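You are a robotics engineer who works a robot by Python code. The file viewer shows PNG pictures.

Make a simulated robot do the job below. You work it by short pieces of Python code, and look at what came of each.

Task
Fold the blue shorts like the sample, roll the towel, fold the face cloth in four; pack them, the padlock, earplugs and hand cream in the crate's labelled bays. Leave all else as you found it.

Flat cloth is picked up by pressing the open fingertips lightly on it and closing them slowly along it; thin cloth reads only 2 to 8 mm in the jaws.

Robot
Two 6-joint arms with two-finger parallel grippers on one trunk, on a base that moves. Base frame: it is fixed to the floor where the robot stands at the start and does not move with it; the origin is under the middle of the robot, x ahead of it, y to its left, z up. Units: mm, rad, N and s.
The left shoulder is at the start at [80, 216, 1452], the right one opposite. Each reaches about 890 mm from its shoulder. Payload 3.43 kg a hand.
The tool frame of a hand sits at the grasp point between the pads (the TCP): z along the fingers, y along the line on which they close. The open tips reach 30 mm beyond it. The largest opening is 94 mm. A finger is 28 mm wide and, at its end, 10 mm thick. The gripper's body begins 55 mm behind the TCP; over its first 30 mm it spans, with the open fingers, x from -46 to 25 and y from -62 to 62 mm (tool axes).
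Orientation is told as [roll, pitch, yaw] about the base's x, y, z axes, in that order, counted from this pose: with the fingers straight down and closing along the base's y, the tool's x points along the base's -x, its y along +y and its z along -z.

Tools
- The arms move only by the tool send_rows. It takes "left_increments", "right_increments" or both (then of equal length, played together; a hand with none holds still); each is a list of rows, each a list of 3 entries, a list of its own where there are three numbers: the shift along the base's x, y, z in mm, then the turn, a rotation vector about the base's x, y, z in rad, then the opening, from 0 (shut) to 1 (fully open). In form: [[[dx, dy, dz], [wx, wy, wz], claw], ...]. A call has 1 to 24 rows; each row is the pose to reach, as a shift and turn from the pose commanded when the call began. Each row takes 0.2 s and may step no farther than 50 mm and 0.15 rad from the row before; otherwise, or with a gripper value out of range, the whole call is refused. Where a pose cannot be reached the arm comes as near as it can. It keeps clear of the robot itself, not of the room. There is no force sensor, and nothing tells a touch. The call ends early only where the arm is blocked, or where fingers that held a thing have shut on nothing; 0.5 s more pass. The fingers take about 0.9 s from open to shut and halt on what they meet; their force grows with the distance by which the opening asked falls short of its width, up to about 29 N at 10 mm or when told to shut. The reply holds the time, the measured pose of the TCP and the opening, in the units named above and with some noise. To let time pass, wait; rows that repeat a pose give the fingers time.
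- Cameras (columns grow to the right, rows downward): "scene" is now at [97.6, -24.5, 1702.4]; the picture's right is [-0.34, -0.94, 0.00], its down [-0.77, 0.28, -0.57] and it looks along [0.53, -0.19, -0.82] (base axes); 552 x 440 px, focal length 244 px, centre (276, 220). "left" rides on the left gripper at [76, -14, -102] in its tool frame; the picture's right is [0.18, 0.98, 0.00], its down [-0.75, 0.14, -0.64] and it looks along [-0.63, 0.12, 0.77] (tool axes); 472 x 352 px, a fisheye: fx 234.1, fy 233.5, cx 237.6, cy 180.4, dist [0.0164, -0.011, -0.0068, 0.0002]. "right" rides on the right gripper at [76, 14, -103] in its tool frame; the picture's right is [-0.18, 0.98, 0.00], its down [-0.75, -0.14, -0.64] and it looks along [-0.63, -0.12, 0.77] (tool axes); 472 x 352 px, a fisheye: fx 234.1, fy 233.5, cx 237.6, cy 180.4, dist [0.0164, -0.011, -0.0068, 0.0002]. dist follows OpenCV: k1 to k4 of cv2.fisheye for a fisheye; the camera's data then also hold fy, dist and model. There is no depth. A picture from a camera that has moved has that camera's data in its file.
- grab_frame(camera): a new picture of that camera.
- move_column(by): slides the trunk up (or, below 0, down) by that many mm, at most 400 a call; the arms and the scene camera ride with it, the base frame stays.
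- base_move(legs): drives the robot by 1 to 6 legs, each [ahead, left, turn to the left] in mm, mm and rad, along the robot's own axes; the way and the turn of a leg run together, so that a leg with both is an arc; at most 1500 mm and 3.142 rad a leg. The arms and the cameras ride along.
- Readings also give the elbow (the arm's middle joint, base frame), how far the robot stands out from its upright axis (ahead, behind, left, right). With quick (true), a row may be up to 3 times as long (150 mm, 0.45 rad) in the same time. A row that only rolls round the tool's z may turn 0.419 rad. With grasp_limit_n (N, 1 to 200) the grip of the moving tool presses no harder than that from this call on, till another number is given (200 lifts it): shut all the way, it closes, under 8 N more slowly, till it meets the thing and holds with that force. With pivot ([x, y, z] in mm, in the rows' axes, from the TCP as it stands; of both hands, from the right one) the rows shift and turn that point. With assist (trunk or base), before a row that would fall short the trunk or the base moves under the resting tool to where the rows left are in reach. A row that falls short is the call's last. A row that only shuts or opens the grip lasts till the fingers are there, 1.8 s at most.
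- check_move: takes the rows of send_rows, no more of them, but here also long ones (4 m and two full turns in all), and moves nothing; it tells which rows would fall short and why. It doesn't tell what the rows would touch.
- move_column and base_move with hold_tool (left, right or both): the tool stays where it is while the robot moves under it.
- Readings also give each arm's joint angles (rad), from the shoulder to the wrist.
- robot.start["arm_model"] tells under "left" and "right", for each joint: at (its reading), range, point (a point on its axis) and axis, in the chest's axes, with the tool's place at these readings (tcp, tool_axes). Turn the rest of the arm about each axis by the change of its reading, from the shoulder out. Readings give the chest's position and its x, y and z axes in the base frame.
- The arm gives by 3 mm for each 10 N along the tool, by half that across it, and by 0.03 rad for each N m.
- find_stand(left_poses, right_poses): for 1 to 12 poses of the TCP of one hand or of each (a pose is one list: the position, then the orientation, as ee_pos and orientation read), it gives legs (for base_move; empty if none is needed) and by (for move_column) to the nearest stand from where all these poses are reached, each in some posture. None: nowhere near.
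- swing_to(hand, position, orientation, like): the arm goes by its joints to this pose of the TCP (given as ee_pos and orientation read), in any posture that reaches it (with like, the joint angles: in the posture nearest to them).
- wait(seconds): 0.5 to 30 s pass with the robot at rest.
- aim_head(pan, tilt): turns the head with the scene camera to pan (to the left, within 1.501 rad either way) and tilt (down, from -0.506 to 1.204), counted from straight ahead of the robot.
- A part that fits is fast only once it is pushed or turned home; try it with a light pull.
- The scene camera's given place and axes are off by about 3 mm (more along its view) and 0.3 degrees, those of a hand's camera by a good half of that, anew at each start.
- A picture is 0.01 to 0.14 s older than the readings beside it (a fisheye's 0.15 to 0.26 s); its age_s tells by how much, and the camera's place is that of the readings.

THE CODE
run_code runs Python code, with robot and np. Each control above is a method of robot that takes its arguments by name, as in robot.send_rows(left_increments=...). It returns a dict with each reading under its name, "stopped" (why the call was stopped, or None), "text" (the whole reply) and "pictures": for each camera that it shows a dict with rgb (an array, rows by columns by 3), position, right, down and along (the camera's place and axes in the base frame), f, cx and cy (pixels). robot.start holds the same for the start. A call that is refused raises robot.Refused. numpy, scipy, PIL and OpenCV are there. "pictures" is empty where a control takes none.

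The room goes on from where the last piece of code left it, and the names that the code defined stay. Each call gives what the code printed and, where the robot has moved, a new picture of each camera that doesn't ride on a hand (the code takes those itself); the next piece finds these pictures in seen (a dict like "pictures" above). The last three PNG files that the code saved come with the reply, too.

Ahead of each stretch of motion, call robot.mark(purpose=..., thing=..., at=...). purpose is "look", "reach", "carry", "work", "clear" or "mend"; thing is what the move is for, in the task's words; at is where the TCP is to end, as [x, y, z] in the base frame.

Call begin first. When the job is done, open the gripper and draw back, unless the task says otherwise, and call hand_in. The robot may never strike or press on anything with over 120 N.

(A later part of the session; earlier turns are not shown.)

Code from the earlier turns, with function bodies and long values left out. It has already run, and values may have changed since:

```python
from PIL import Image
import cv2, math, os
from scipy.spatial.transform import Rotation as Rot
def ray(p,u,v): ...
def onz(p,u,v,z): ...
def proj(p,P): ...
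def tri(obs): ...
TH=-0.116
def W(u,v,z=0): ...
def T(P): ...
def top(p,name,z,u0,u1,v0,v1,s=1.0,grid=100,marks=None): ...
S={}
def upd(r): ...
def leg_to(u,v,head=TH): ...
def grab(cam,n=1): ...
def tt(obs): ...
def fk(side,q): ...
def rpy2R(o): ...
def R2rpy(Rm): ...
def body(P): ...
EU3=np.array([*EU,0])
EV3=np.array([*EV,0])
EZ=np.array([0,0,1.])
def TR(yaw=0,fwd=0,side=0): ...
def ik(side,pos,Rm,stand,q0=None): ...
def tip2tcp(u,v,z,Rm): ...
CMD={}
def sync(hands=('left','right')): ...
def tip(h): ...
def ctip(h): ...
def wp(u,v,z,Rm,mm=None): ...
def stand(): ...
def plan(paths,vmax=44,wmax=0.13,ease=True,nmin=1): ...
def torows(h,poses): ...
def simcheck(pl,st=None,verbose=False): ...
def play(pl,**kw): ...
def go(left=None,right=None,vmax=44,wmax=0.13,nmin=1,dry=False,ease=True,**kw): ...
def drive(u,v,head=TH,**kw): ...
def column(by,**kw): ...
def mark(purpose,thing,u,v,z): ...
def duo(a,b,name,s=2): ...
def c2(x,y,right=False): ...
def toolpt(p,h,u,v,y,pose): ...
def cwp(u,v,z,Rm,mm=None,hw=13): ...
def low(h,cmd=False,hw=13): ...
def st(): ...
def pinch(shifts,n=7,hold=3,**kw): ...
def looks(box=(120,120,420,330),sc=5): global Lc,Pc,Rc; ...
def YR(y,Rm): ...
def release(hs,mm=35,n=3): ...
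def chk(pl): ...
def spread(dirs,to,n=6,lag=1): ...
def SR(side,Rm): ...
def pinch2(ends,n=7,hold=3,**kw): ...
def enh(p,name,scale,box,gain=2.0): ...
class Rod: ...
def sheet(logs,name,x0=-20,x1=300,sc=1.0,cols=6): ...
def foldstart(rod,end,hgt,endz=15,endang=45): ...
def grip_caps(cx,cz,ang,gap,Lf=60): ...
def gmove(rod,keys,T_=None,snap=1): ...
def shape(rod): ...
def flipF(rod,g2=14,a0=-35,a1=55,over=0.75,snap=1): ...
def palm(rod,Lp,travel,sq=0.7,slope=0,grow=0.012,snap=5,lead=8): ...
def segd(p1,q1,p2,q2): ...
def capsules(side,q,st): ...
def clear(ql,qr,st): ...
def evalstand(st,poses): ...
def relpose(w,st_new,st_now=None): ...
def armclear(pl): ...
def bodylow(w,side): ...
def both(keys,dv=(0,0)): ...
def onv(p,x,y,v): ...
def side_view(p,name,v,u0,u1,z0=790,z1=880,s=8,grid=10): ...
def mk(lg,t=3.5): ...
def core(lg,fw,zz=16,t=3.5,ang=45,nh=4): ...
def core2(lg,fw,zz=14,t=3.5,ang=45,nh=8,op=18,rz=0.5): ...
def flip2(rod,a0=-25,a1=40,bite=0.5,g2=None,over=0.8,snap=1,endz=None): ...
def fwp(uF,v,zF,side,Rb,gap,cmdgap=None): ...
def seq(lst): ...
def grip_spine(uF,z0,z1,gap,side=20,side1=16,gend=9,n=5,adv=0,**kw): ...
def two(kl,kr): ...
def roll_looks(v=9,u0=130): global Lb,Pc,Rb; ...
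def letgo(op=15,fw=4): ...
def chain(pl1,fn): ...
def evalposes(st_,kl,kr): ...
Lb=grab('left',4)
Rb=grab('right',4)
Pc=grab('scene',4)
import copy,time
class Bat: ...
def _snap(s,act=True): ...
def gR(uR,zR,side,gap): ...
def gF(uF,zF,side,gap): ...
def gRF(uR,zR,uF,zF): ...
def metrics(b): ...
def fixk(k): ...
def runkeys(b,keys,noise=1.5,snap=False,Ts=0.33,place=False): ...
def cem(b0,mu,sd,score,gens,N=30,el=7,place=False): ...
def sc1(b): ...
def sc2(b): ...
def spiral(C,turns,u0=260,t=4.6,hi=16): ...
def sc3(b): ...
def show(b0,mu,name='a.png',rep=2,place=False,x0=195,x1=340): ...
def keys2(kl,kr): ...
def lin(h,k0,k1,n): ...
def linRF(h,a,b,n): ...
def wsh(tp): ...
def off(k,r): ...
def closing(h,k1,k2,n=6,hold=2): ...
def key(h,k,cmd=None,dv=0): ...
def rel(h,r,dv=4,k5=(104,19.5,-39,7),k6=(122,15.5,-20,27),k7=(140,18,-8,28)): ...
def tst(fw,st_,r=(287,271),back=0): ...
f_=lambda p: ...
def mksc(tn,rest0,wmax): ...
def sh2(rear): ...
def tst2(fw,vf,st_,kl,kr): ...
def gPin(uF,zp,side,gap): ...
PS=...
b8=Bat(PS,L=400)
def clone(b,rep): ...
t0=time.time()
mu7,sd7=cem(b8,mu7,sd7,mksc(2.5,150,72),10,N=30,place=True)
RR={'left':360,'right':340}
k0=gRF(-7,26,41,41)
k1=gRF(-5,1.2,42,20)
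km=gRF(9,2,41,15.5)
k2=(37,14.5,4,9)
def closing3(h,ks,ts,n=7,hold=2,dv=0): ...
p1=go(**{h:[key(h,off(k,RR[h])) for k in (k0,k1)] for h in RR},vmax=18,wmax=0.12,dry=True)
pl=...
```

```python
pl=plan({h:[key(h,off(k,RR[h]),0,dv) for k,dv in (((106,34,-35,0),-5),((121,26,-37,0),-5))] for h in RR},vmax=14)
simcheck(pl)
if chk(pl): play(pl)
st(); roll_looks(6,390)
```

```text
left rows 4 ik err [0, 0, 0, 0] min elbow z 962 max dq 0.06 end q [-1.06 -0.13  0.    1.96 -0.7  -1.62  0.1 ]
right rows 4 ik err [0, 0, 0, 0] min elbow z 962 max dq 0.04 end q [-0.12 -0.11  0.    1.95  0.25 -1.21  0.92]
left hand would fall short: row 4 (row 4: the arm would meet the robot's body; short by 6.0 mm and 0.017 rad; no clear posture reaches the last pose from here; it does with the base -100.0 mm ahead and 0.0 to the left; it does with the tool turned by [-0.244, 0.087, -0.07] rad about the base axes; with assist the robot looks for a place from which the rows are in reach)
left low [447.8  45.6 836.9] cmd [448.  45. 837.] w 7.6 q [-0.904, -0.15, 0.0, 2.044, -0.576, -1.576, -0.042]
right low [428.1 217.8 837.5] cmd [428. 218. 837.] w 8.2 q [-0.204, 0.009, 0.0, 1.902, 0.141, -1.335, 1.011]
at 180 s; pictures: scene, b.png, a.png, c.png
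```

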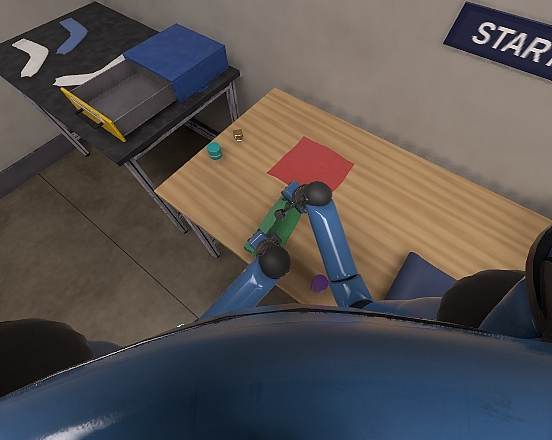

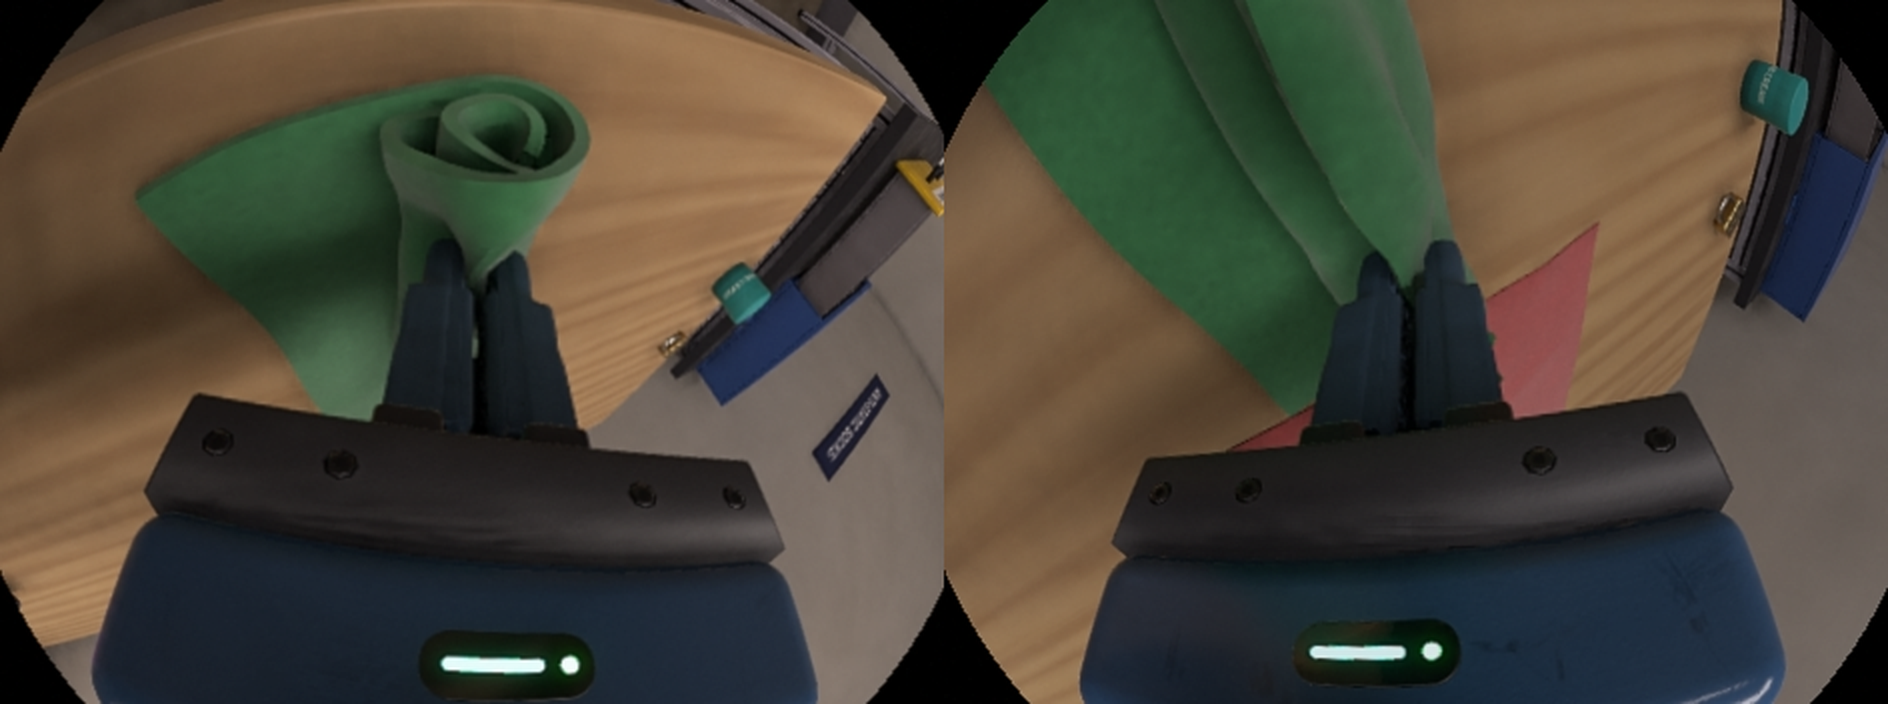

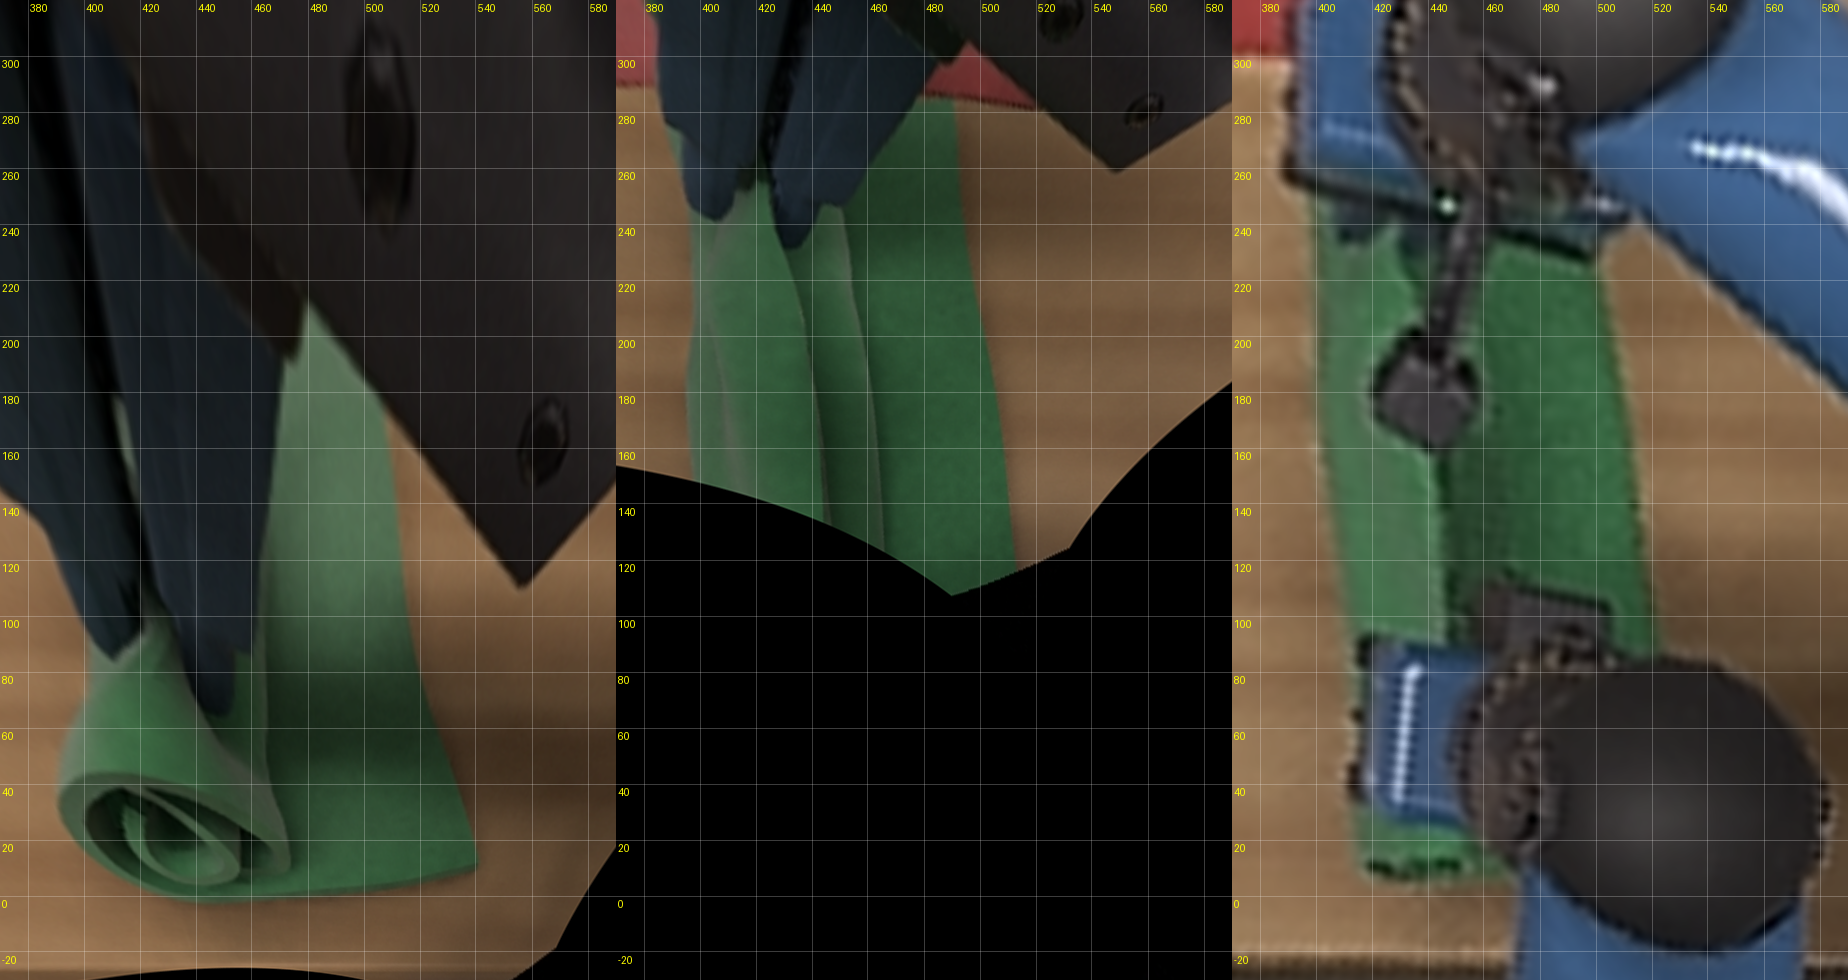

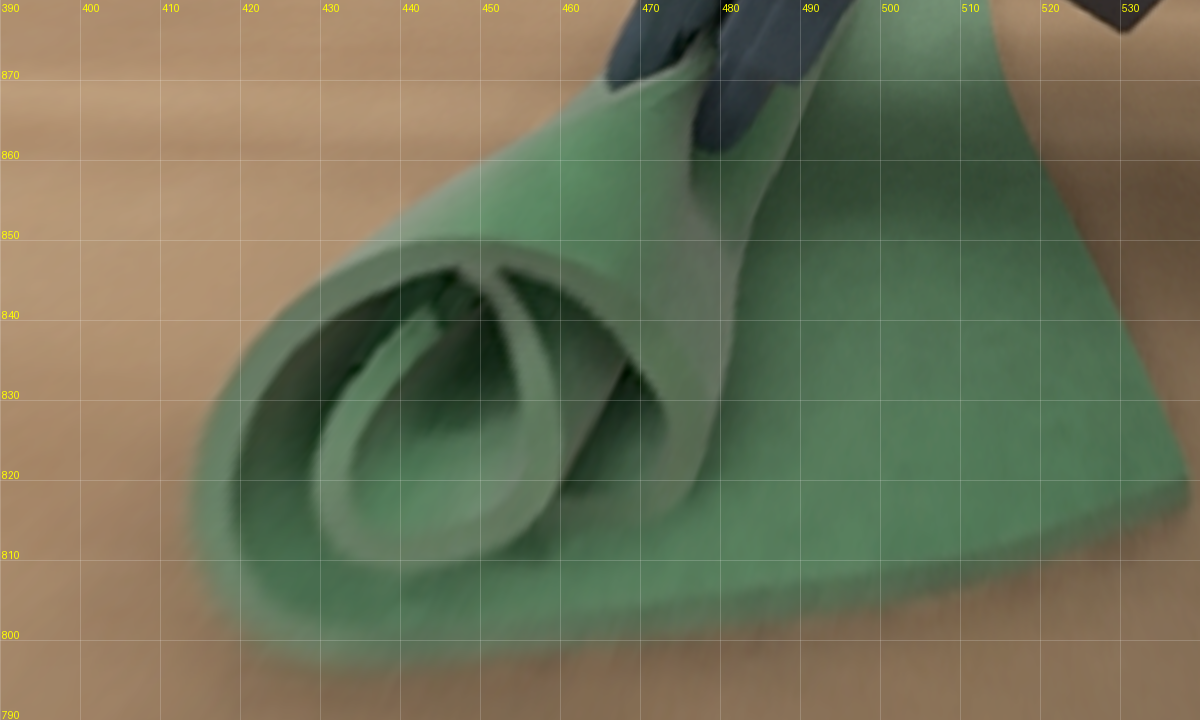

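```python
SD={'left':-33,'right':-38}
pl=plan({h:[key(h,off(k,RR[h]),0,dv) for k,dv in (((106,35,SD[h],0),-5),((122,27,SD[h],0),-5))] for h in RR},vmax=14)
if chk(pl): play(pl); st(); roll_looks(6,390)
```

```text
every row is in reach
left tip [484.3  56.4 830.6] cmd [484.4  56.2 830.7] w 7.6 t 180.9
right tip [464.2 229.4 830.1] cmd [463.7 229.7 829.1] w 8.2 t 180.9
left low [481.8  44.2 826.9] cmd [482.  44. 827.] w 7.6 q [-1.028, -0.136, 0.0, 1.99, -0.632, -1.611, 0.073]
right low [462.6 216.7 828. ] cmd [462. 217. 827.] w 8.2 q [-0.105, -0.122, 0.0, 1.963, 0.264, -1.203, 0.906]
at 181 s; pictures: scene, b.png, a.png, c.png
```

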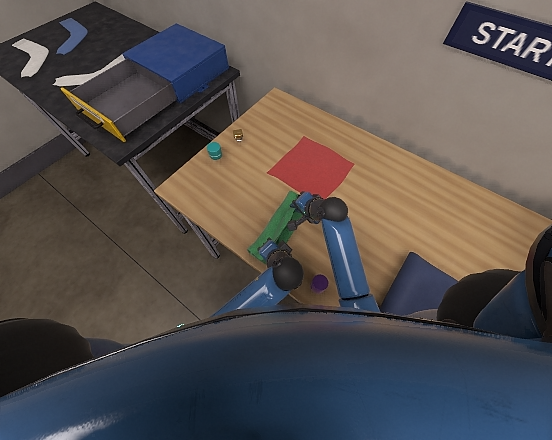

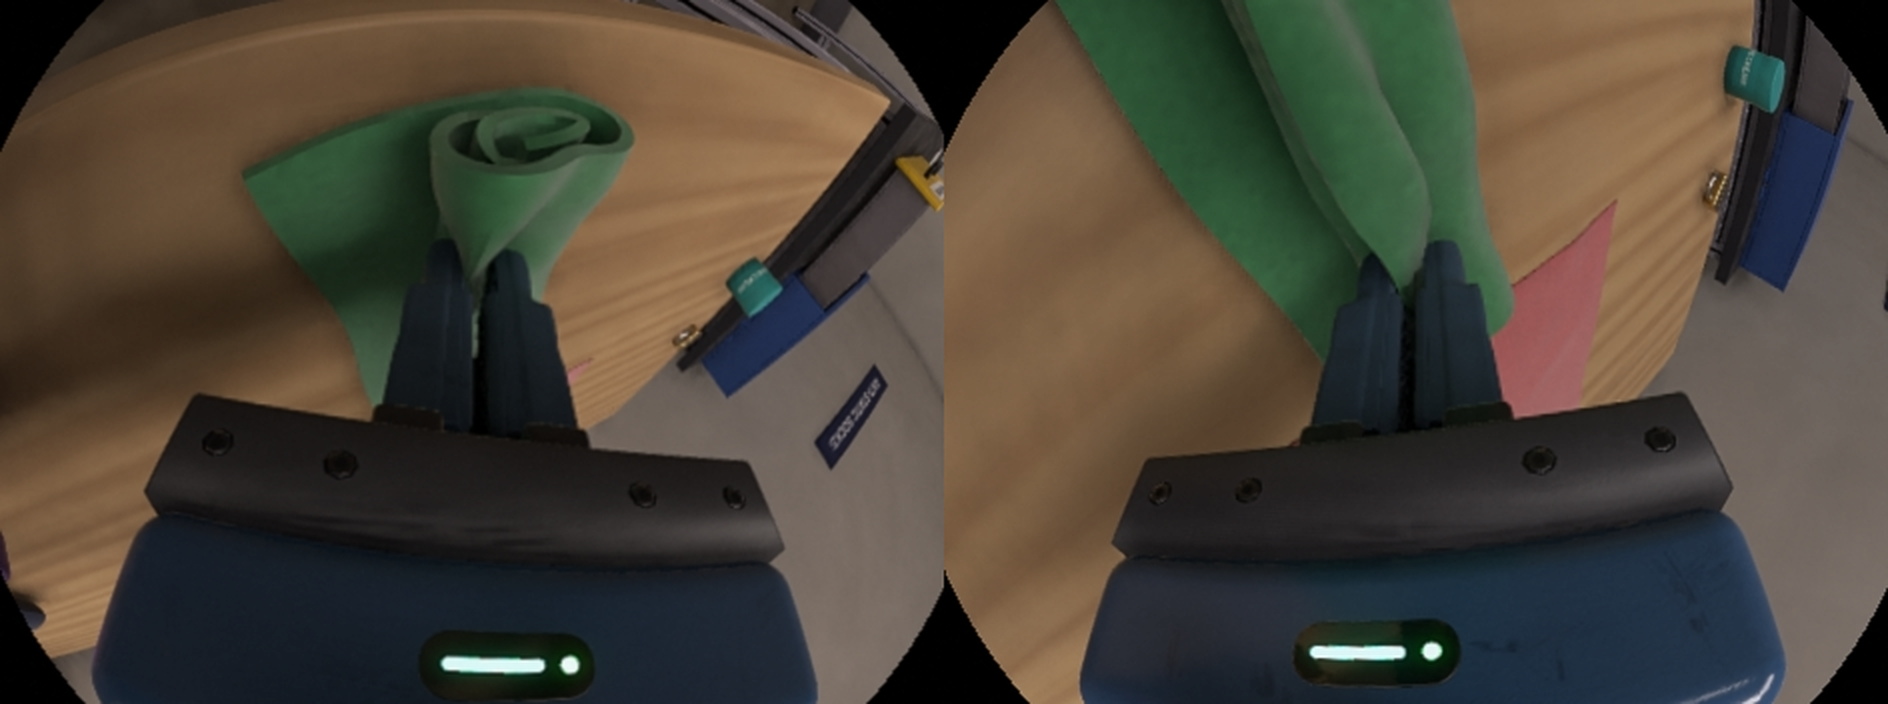

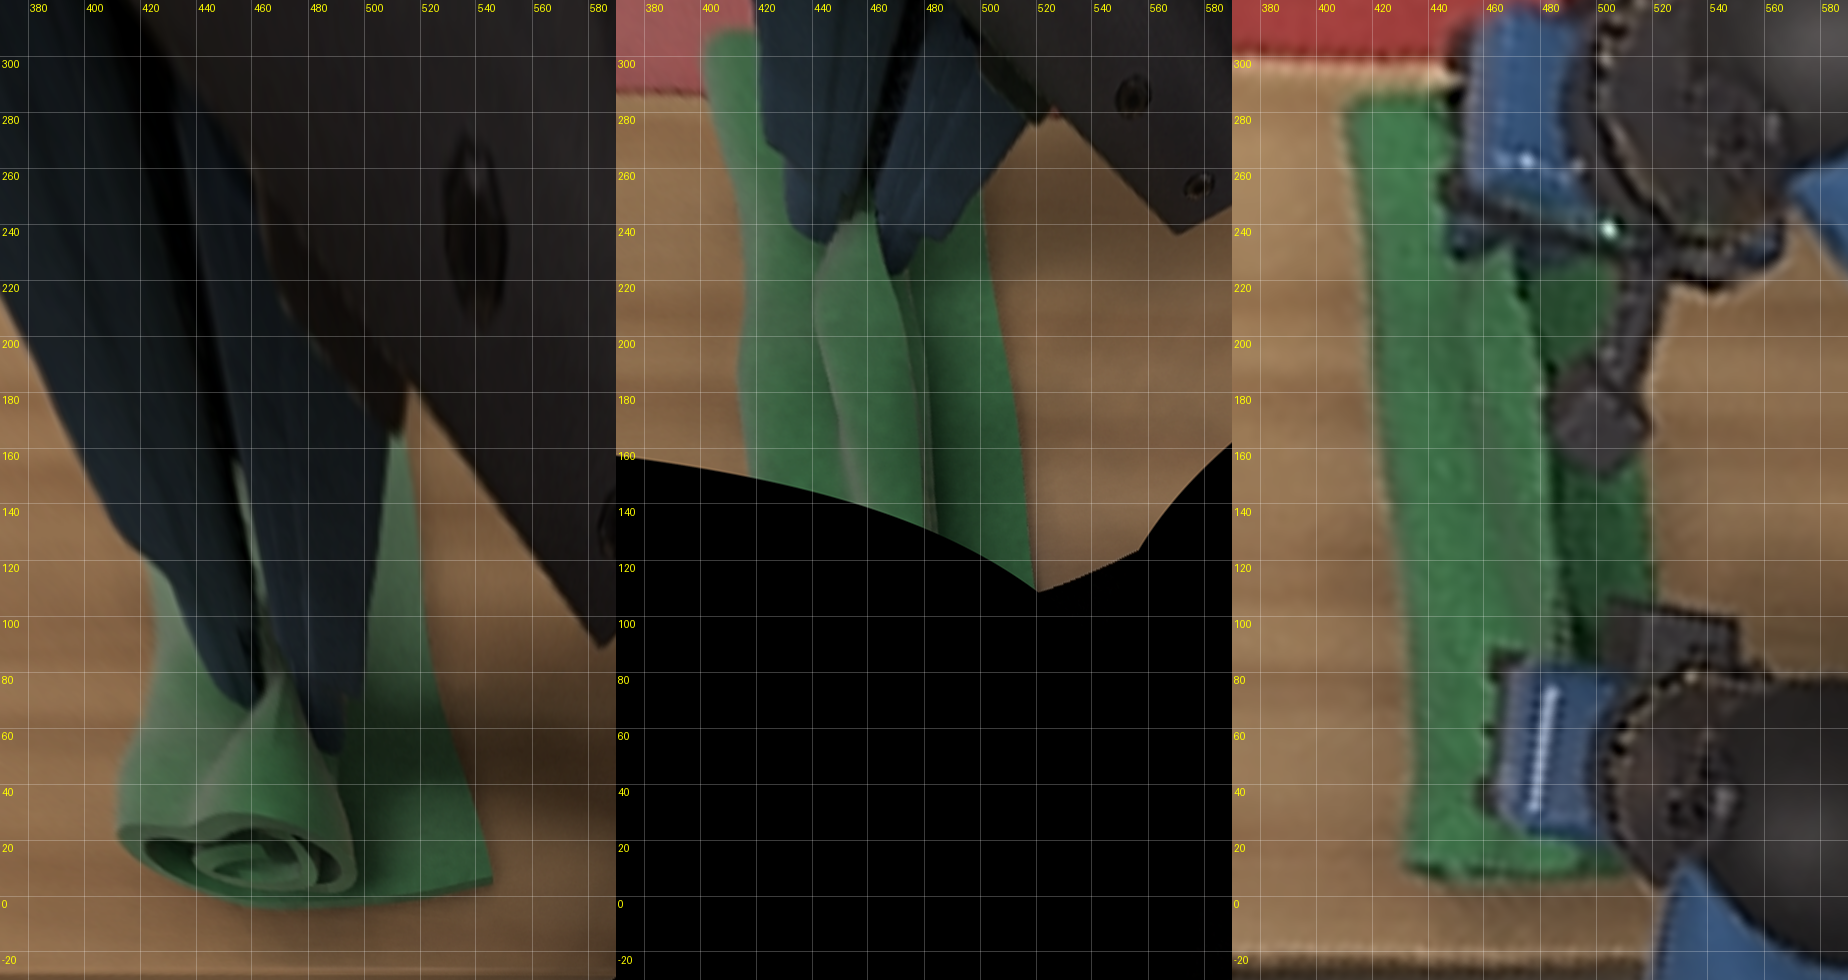

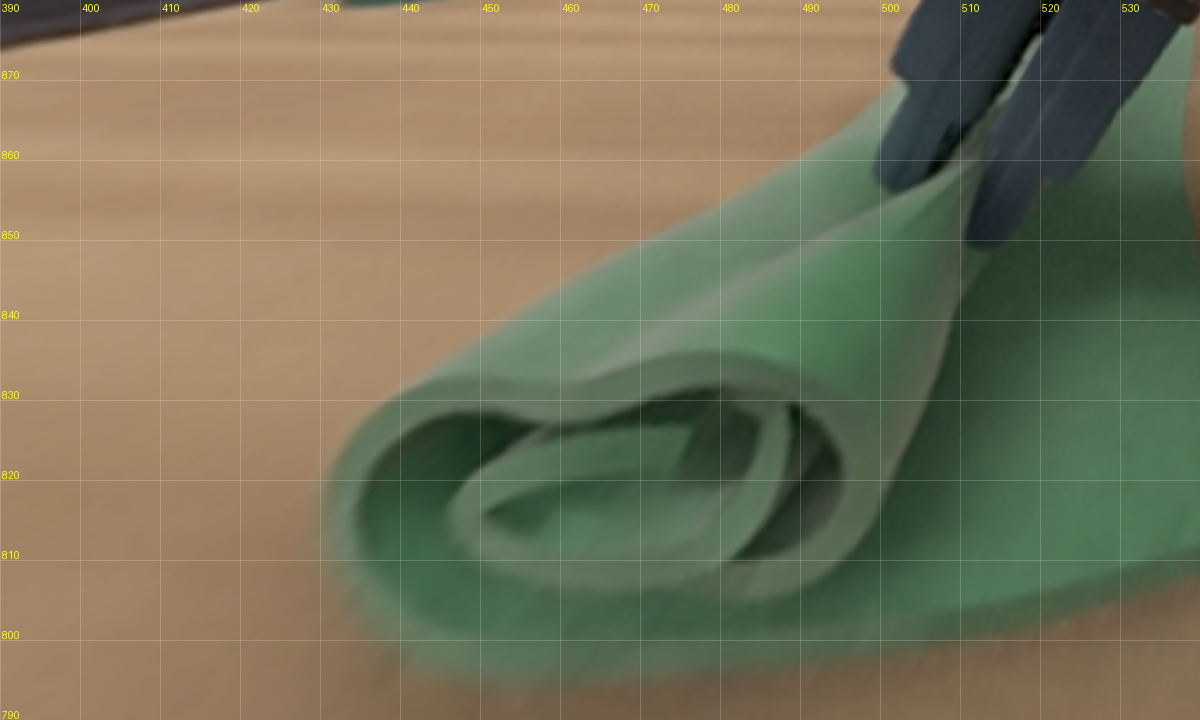

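```python
KK={'left':(136,24,-27,8),'right':(138,24,-36,8)}
p1=plan({h:[key(h,off(KK[h],RR[h]),0,-5)] for h in RR},vmax=10,wmax=0.08)
p2={h:p1[h]+rel(h,RR[h],-5,KK[h],(155,24,-11,34),(176,24,-8,34)) for h in RR}
pl=chain(p2,lambda:plan({h:[key(h,off((174,45,-8,34),RR[h]),None,-5),key(h,off((160,75,-10,34),RR[h]),None,-5)] for h in RR},vmax=26))
simcheck(pl)
if chk(pl): play(pl); st(); roll_looks(4,410)
```

```text
left rows 13 ik err [0, 0, 0, 0, 0, 0, 0, 0, 0, 0, 0, 0, 0] min elbow z 962 max dq 0.1 end q [-0.87 -0.1   0.    2.22 -0.22 -1.79  0.02]
right rows 13 ik err [0, 0, 0, 0, 0, 0, 0, 0, 0, 0, 0, 0, 0] min elbow z 962 max dq 0.16 end q [-0.23  0.1   0.    2.02 -0.08 -1.86  0.95]
every row is in reach
left tip [520.5  56.1 879.4] cmd [520.8  56.2 879.4] w 34.0 t 184.6
right tip [501.1 230.1 878.1] cmd [500.5 229.7 877.7] w 33.7 t 184.6
left low [519.7  43.9 875. ] cmd [520.  44. 875.] w 34.0 q [-0.876, -0.091, 0.0, 2.215, -0.211, -1.789, 0.019]
right low [500.6 217.4 875.5] cmd [500. 217. 875.] w 33.7 q [-0.222, 0.089, 0.0, 2.037, -0.075, -1.859, 0.949]
at 185 s; pictures: scene, b.png, a.png, c.png
```

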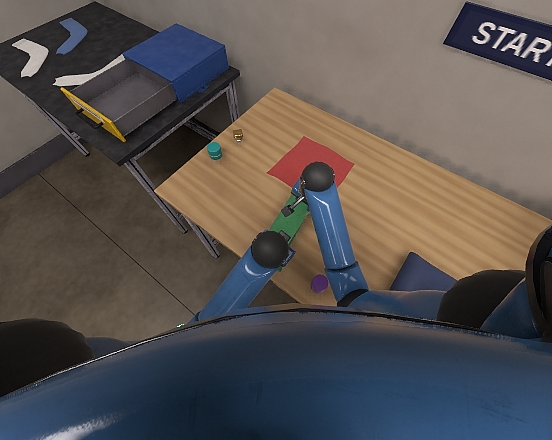

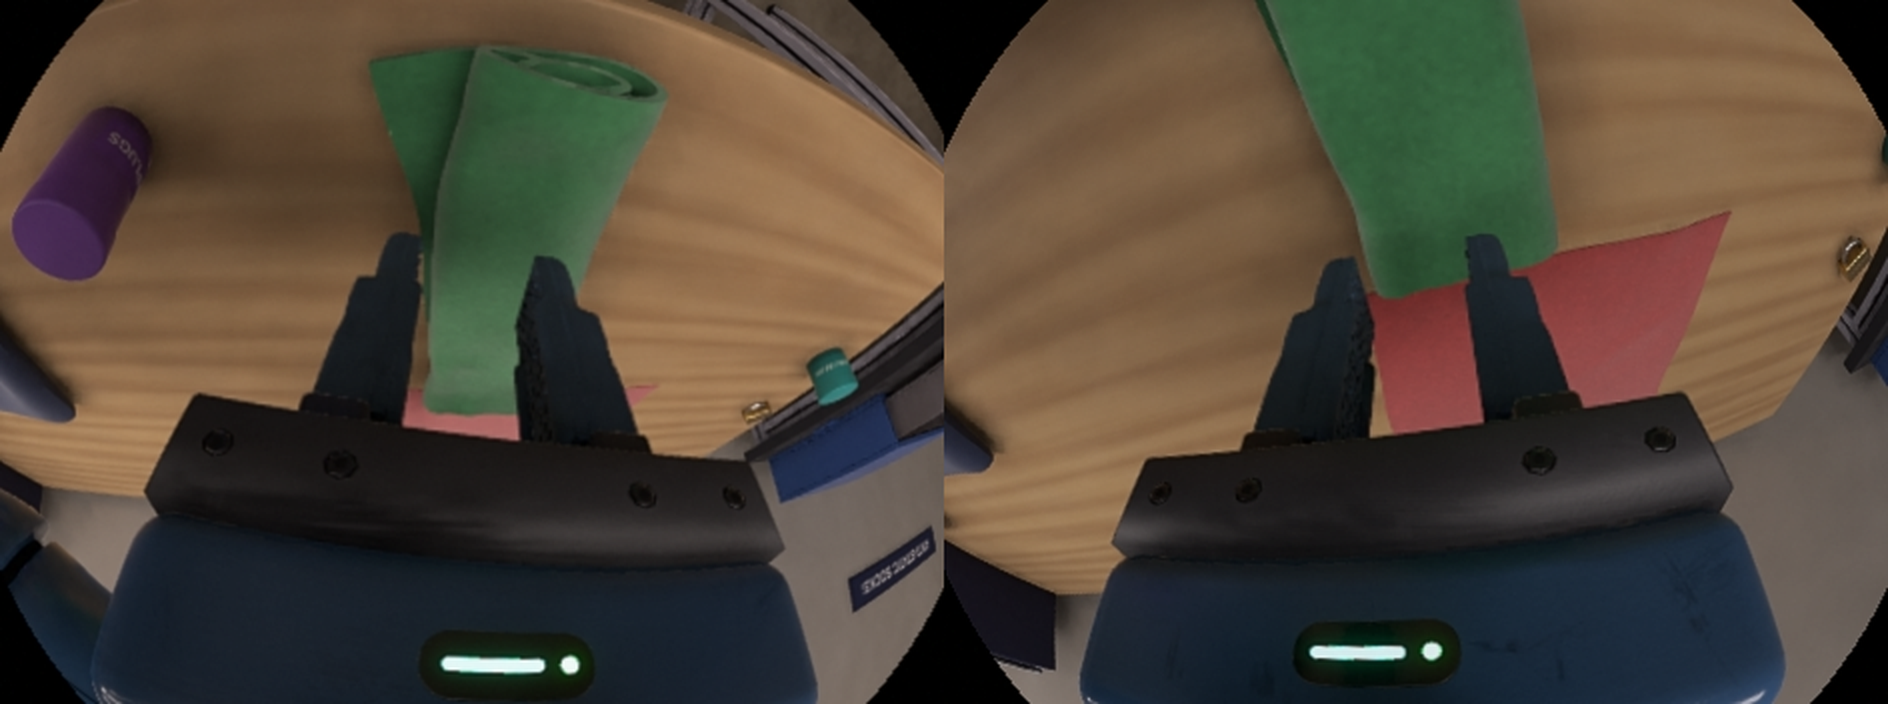

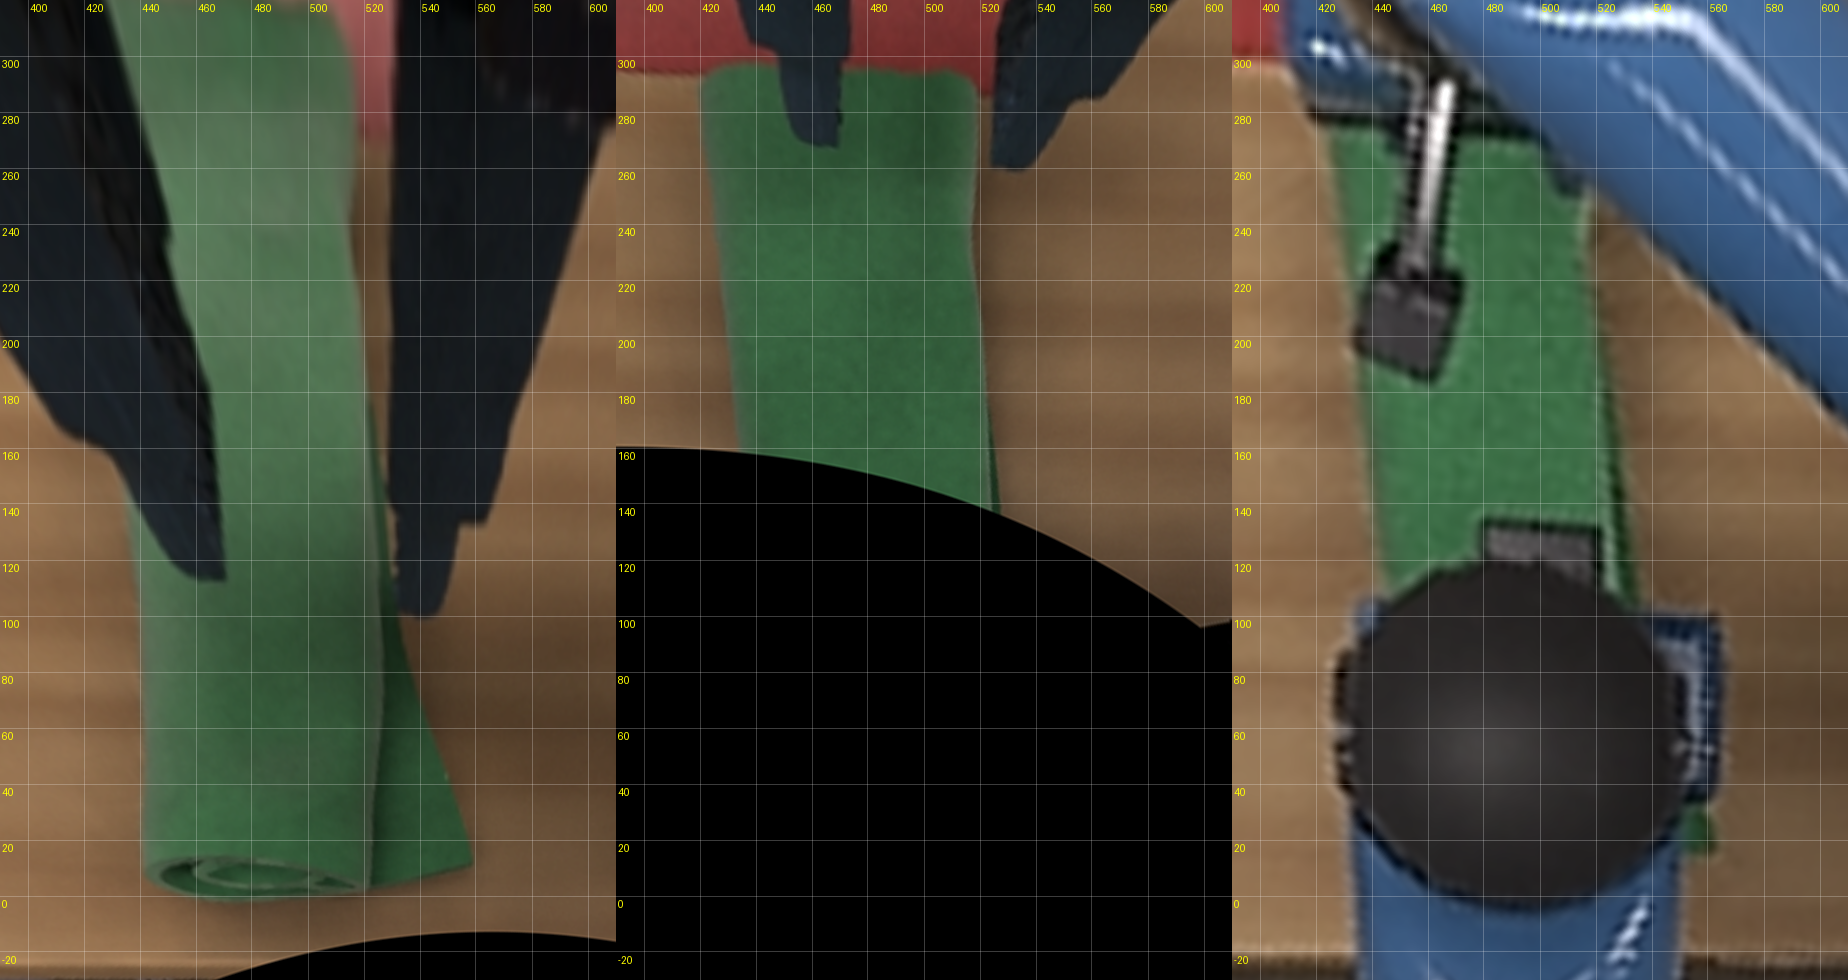

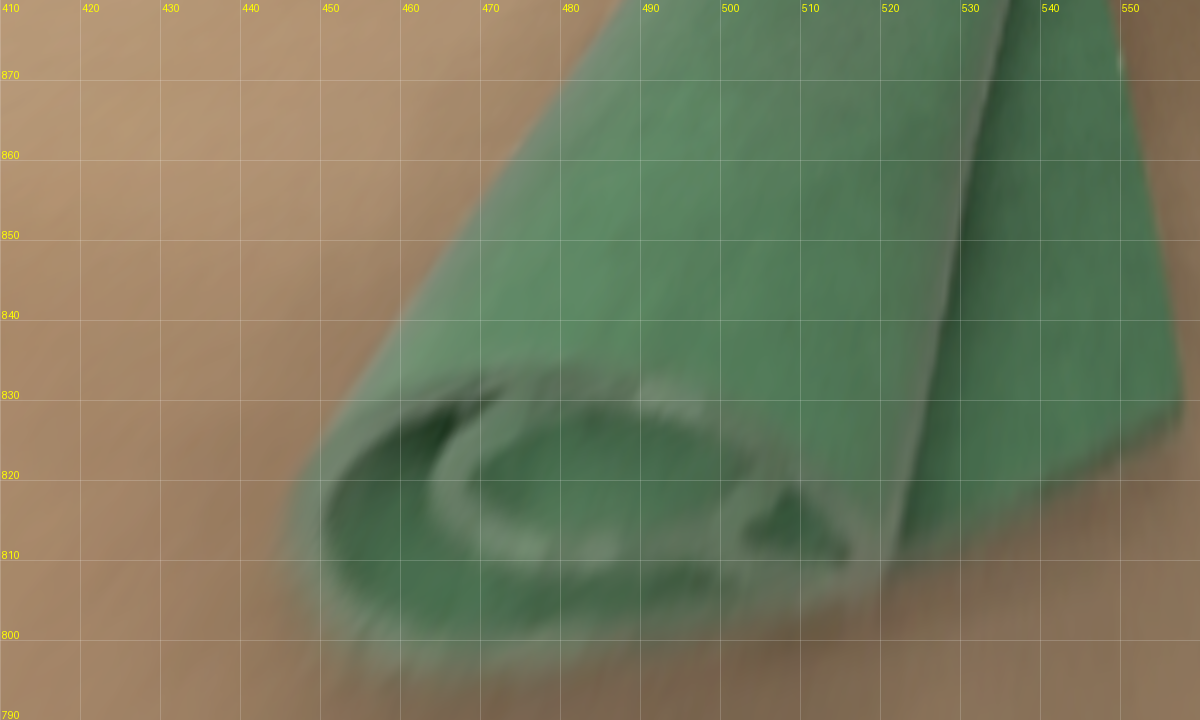

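```python
import itertools
def evalp(st_,poses,ql=None,qr=None):
    ql=ql if ql is not None else [0,0.3,0,1.4,0,-1.6,0]; qr=qr if qr is not None else [0,0.3,0,1.4,0,-1.6,0]; E=0;Cl=1e9;pt=9;eb=9;j1=9;j1r=-9;j7=9
    for wl,wr in poses:
        ql,el,_=ik('left',wl[0],wl[1],st_,ql); qr,er,_=ik('right',wr[0],wr[1],st_,qr)
        E=max(E,el,er)
        if E>3: return None
        Cl=min(Cl,clear(ql,qr,st_)); pt=min(pt,2.007+ql[5],2.007+qr[5]); eb=min(eb,ql[3],qr[3]); j1=min(j1,ql[0]); j1r=max(j1r,qr[0]); j7=min(j7,3-abs(ql[6]),3-abs(qr[6]))
    return round(Cl),round(float(pt),2),round(float(eb),2),round(float(j1),2),round(float(j1r),2),round(float(j7),2)
t0=time.time(); res=[]
for name,ks in (('LR',[(298,803,6),(412,905,-15),(515,812,-35)]),('RL',[(527,803,-6),(412,905,15),(310,812,35)])):
  for fn,ff in ((25,15),(30,25)):
    poses=[(cwp(u,308,z,SR(sd_,TR(0,fn))),cwp(u+5,503,z,SR(sd_,TR(0,ff)))) for u,z,sd_ in ks]
    for hd,bv in ((0,-200),(0.25,-210),(0.45,-220)):
      for cz in (1260,1326):
        for bu in (380,450,520,590,660):
            e=evalp((bu,bv,hd,cz),poses)
            if e and e[0]>5: res.append((name,fn,ff,hd,cz,bu)+e)
for x in res: print(x)
print(time.time()-t0)
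```

```text
7.581663370132446
at 185 s; pictures: none, as the robot has not moved
```

```python
def PR(h,phi,lean=0,out=0,cam=1):
    """hand of a pair; phi: travel direction (deg, 0=+u, 90=+v); lean>0 wrist leads; out>0 wrist leans outward; the left hand is on the side sgn; cam=1 camera outward"""
    a=math.radians(phi); d=EU3*math.cos(a)+EV3*math.sin(a); n=np.cross(EZ,d)
    o=n*SIDE[h]; x=o*cam; z=-EZ; Rm=np.c_[x,np.cross(z,x),z]
    Rm=Rot.from_rotvec(np.cross(EZ,o)*math.radians(out)).as_matrix()@Rm
    return Rot.from_rotvec(np.cross(EZ,d)*math.radians(lean)).as_matrix()@Rm
def pair(c,phi,s,t,z,lean,out,mm=None,cam=(1,1)):
    a=math.radians(phi); d=np.array([math.cos(a),math.sin(a)]); n=np.array([-d[1],d[0]]); o=[]
    out=np.broadcast_to(out,2)
    for i,h in enumerate(('left','right')):
        p=np.array(c)+d*t+n*SIDE[h]*s; o.append(cwp(p[0],p[1],z,PR(h,phi,lean,out[i],cam[i]),mm))
    return o
SIDE={'left':-1,'right':1}
print('R',[ (cz,evalp((412,-200,0,cz),[pair((412,420),-90,105,0,z,0,0) for z in(802,870,935)])) for cz in(1260,1326,1396)])
for phi,c in ((-90,(270,180)),(-45,(270,180)),(-135,(270,180)),(-45,(300,330)),(0,(412,360)),(0,(270,150))):
  for out in ((10,10),(18,18),(30,5)):
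    poses=[pair(c,phi,38,t,z,ln,out) for t,z,ln in((-112,803,-6),(0,905,15),(103,812,35))]
    best=[]
    for hd in (0,0.35,0.7) if phi>-100 else (0,-0.35):
      for dv in (-200,-300,-400):
        for du in (0,100,200,300) if phi>-90 else (0,-100):
            e=evalp((c[0]+du,dv-30*abs(hd),hd,1396),poses)
            if e and e[3]>-1.0: best.append((e[0],hd,dv,du)+e[1:])
    print(phi,c,out,sorted(best)[-2:])
```

```text
R [(1260, None), (1326, None), (1396, (76, 0.16, 0.77, -0.2, -0.2, 1.63))]
-90 (270, 180) (10, 10) [(-34, 0, -300, 0, 0.33, 0.71, -0.74, -0.27, 1.68)]
-90 (270, 180) (18, 18) [(8, 0, -300, 0, 0.39, 0.75, -0.61, -0.22, 1.6)]
-90 (270, 180) (30, 5) [(6, 0, -200, 0, 0.27, 1.28, -0.75, -0.37, 1.62), (6, 0.35, -200, 0, 0.26, 0.8, -0.83, 0.02, 1.52)]
-45 (270, 180) (10, 10) [(-34, 0.7, -200, 300, 0.33, 0.42, -0.84, -0.23, 1.53)]
-45 (270, 180) (18, 18) [(8, 0.7, -200, 300, 0.35, 0.43, -0.75, -0.18, 1.44)]
-45 (270, 180) (30, 5) [(6, 0.35, -200, 200, 0.3, 0.49, -0.94, -0.52, 1.49), (6, 0.7, -200, 300, 0.31, 0.34, -0.57, -0.27, 1.55)]
-135 (270, 180) (10, 10) [(-34, 0, -200, -100, 0.27, 0.48, -0.69, 0.08, 0.99), (-34, 0, -200, 0, 0.19, 1.02, -0.54, -0.2, 0.48)]
-135 (270, 180) (18, 18) [(8, -0.35, -200, -100, 0.22, 1.05, -0.29, -0.26, 0.65), (8, 0, -200, 0, 0.14, 0.94, -0.48, -0.15, 0.39)]
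-135 (270, 180) (30, 5) [(6, -0.35, -200, -100, 0.17, 0.93, -0.2, -0.35, 0.46), (6, 0, -200, 0, 0.07, 0.73, -0.4, -0.23, 0.31)]
-45 (300, 330) (10, 10) []
-45 (300, 330) (18, 18) []
-45 (300, 330) (30, 5) []
0 (412, 360) (10, 10) []
0 (412, 360) (18, 18) []
0 (412, 360) (30, 5) []
0 (270, 150) (10, 10) []
0 (270, 150) (18, 18) []
0 (270, 150) (30, 5) []
at 185 s; pictures: none, as the robot has not moved
```

```python
def phases(c,al,sg):
    ph1=-90-sg*al; ph2=-90+sg*(90-al)
    A=[pair((412,420),-90,108,0,z,0,0) for z in(802,935)]
    B=[pair(c,ph1,108,t,z,ln,0) for t,z,ln in((-75,930,5),(52,810,35))]
    C=[pair(c,ph2,54,t,z,ln,15) for t,z,ln in((-112,803,-6),(0,905,15),(103,812,35))]
    return A,B,C
res=[]; t0=time.time()
for cz in(1380,1420):
 for hd,bv in((-0.2,-205),(0,-200),(0.2,-205),(0.35,-212)):
  for bu in(340,380,420,460,500):
    st_=(bu,bv,hd,cz); eA=evalp(st_,phases((275,200),45,1)[0])
    if not eA: continue
    for sg in(1,-1):
      for al in(35,45,55):
        for c in((275,170),(275,250)):
            A,B,C=phases(c,al,sg); eC=evalp(st_,C)
            if not eC: continue
            eB=evalp(st_,B)
            if eB: res.append((min(eA[1],eB[1],eC[1],eA[2]/3,eB[2]/3,eC[2]/3,(1.0+min(eB[3],eC[3])),(1.0-max(eB[4],eC[4])),eB[0]/100,eC[0]/100+.05),st_,sg,al,c,eA,eB,eC))
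res.sort(key=lambda x:-x[0])
for x in res[:10]: print(x)
print(len(res),time.time()-t0)
```

```text
(0.03, (380, -200, 0, 1420), -1, 55, (275, 250), (82, 0.21, 0.51, -0.25, -0.14, 1.57), (82, 0.03, 1.02, -0.86, -0.29, 0.63), (20, 0.19, 0.57, -0.19, -0.36, 0.24))
(0.020000000000000004, (420, -200, 0, 1420), -1, 55, (275, 250), (82, 0.22, 0.59, -0.18, -0.21, 1.61), (82, 0.03, 0.85, -0.75, -0.39, 0.74), (-3, 0.15, 0.65, -0.12, -0.44, 0.14))
(0.02, (340, -200, 0, 1420), -1, 55, (275, 250), (82, 0.2, 0.22, -0.32, -0.07, 1.49), (71, 0.02, 1.14, -0.95, -0.18, 0.52), (24, 0.22, 0.41, -0.26, -0.27, 0.36))
(-0.06999999999999999, (380, -200, 0, 1420), -1, 45, (275, 250), (82, 0.21, 0.51, -0.25, -0.14, 1.57), (82, 0.04, 1.11, -0.8, -0.34, 0.89), (-12, 0.14, 0.5, -0.24, -0.37, 0.11))
(-0.1299999999999999, (380, -200, 0, 1420), -1, 55, (275, 170), (82, 0.21, 0.51, -0.25, -0.14, 1.57), (82, 0.05, 1.39, -1.13, -0.37, 0.72), (-9, 0.17, 1.15, -0.22, -0.43, 0.07))
(-0.18999999999999995, (340, -200, 0, 1420), -1, 45, (275, 170), (82, 0.2, 0.22, -0.32, -0.07, 1.49), (82, 0.04, 1.56, -1.19, -0.3, 0.83), (-8, 0.15, 1.05, -0.36, -0.34, 0.09))
(-0.19999999999999996, (340, -200, 0, 1420), -1, 55, (275, 170), (82, 0.2, 0.22, -0.32, -0.07, 1.49), (78, 0.03, 1.49, -1.2, -0.24, 0.58), (24, 0.21, 1.1, -0.31, -0.33, 0.21))
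(-0.2, (460, -200, 0, 1420), -1, 55, (275, 250), (82, 0.21, 0.42, -0.11, -0.28, 1.54), (82, 0.04, 0.58, -0.61, -0.49, 0.84), (-25, 0.12, 0.68, -0.05, -0.51, 0.06))
(-0.29000000000000004, (420, -200, 0, 1420), -1, 45, (275, 250), (82, 0.22, 0.59, -0.18, -0.21, 1.61), (82, 0.05, 0.97, -0.66, -0.45, 1.01), (-34, 0.11, 0.62, -0.17, -0.45, 0.02))
(-0.32000000000000006, (340, -200, 0, 1420), 1, 35, (275, 170), (82, 0.2, 0.22, -0.32, -0.07, 1.49), (62, 0.01, 1.64, -0.23, -0.53, 0.44), (24, 0.23, 0.34, -1.32, -0.12, 0.4))
14 12.85155439376831
at 185 s; pictures: none, as the robot has not moved
```

```python
mark('reach','face cloth',412,420,850)
column(74); drive(412,-200,TH); st()
wl,wr=pair((413,421),-90,106,0,856,0,0,32)
def mid(h,w,t,dz=0):
    p,Rm,o=CMD[h]; rv=Rot.from_matrix(w[1]@Rm.T).as_rotvec()
    return (p+(w[0]-p)*t+EZ*dz,Rot.from_rotvec(rv*t).as_matrix()@Rm,w[2])
pl=go(left=[mid('left',wl,0.6,12),wl],right=[mid('right',wr,0.6,12),wr],wmax=0.14,dry=True); armclear(pl)
if chk(pl): play(pl)
def flat_looks(u0,u1,v0,v1,z=802,s=None,n=2):
    global Lb,Rb,Pc
    Lb=grab('left',n);Rb=grab('right',n);duo(Lb,Rb,'b.png');Pc=grab('scene',3); s=s or 625/(u1-u0)
    Image.fromarray(np.hstack([top(p,None,z,u0,u1,v0,v1,s,20) for p in(Lb,Rb,Pc)])).save('a.png')
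flat_looks(260,570,260,580)
```

```text
col None [ 732.617 -228.039    0.736 1400.2  ] [521.  56. 953.] [501.1 230.  951.3] t 186.1
base None [ 407.271 -207.658    0.033 1400.2  ] t 188.9
left low [423.4 136.7 948.9] cmd [423.4 136.7 948.9] w 34.0 q [-0.878, -0.091, 0.0, 2.215, -0.213, -1.791, 0.019]
right low [521.2 281.  948.8] cmd [521.2 281.  948.8] w 33.7 q [-0.223, 0.089, 0.0, 2.035, -0.075, -1.857, 0.951]
left rows 18 ik err [0, 0, 0, 0, 0, 0, 0, 0, 0, 0, 0, 0, 0, 0, 0, 0, 0, 0] min elbow z 1036 max dq 0.15 end q [-0.24  0.66  0.    0.88 -0.   -1.54 -1.36]
right rows 18 ik err [0, 0, 0, 0, 0, 0, 0, 0, 0, 0, 0, 0, 0, 0, 0, 0, 0, 0] min elbow z 1044 max dq 0.14 end q [-0.15  0.59  0.    1.    0.   -1.6  -1.39]
clear [43, 37, 37, 44, 55, 69, 67, 63, 60, 60, 62, 66, 72, 79, 77, 76, 77, 78]
every row is in reach
left tip [308.1 420.4 856.3] cmd [307. 421. 856.] w 31.0 t 192.9
right tip [520.  420.7 856.6] cmd [519. 421. 856.] w 30.7 t 192.9
at 193 s; pictures: scene, b.png, a.png
```

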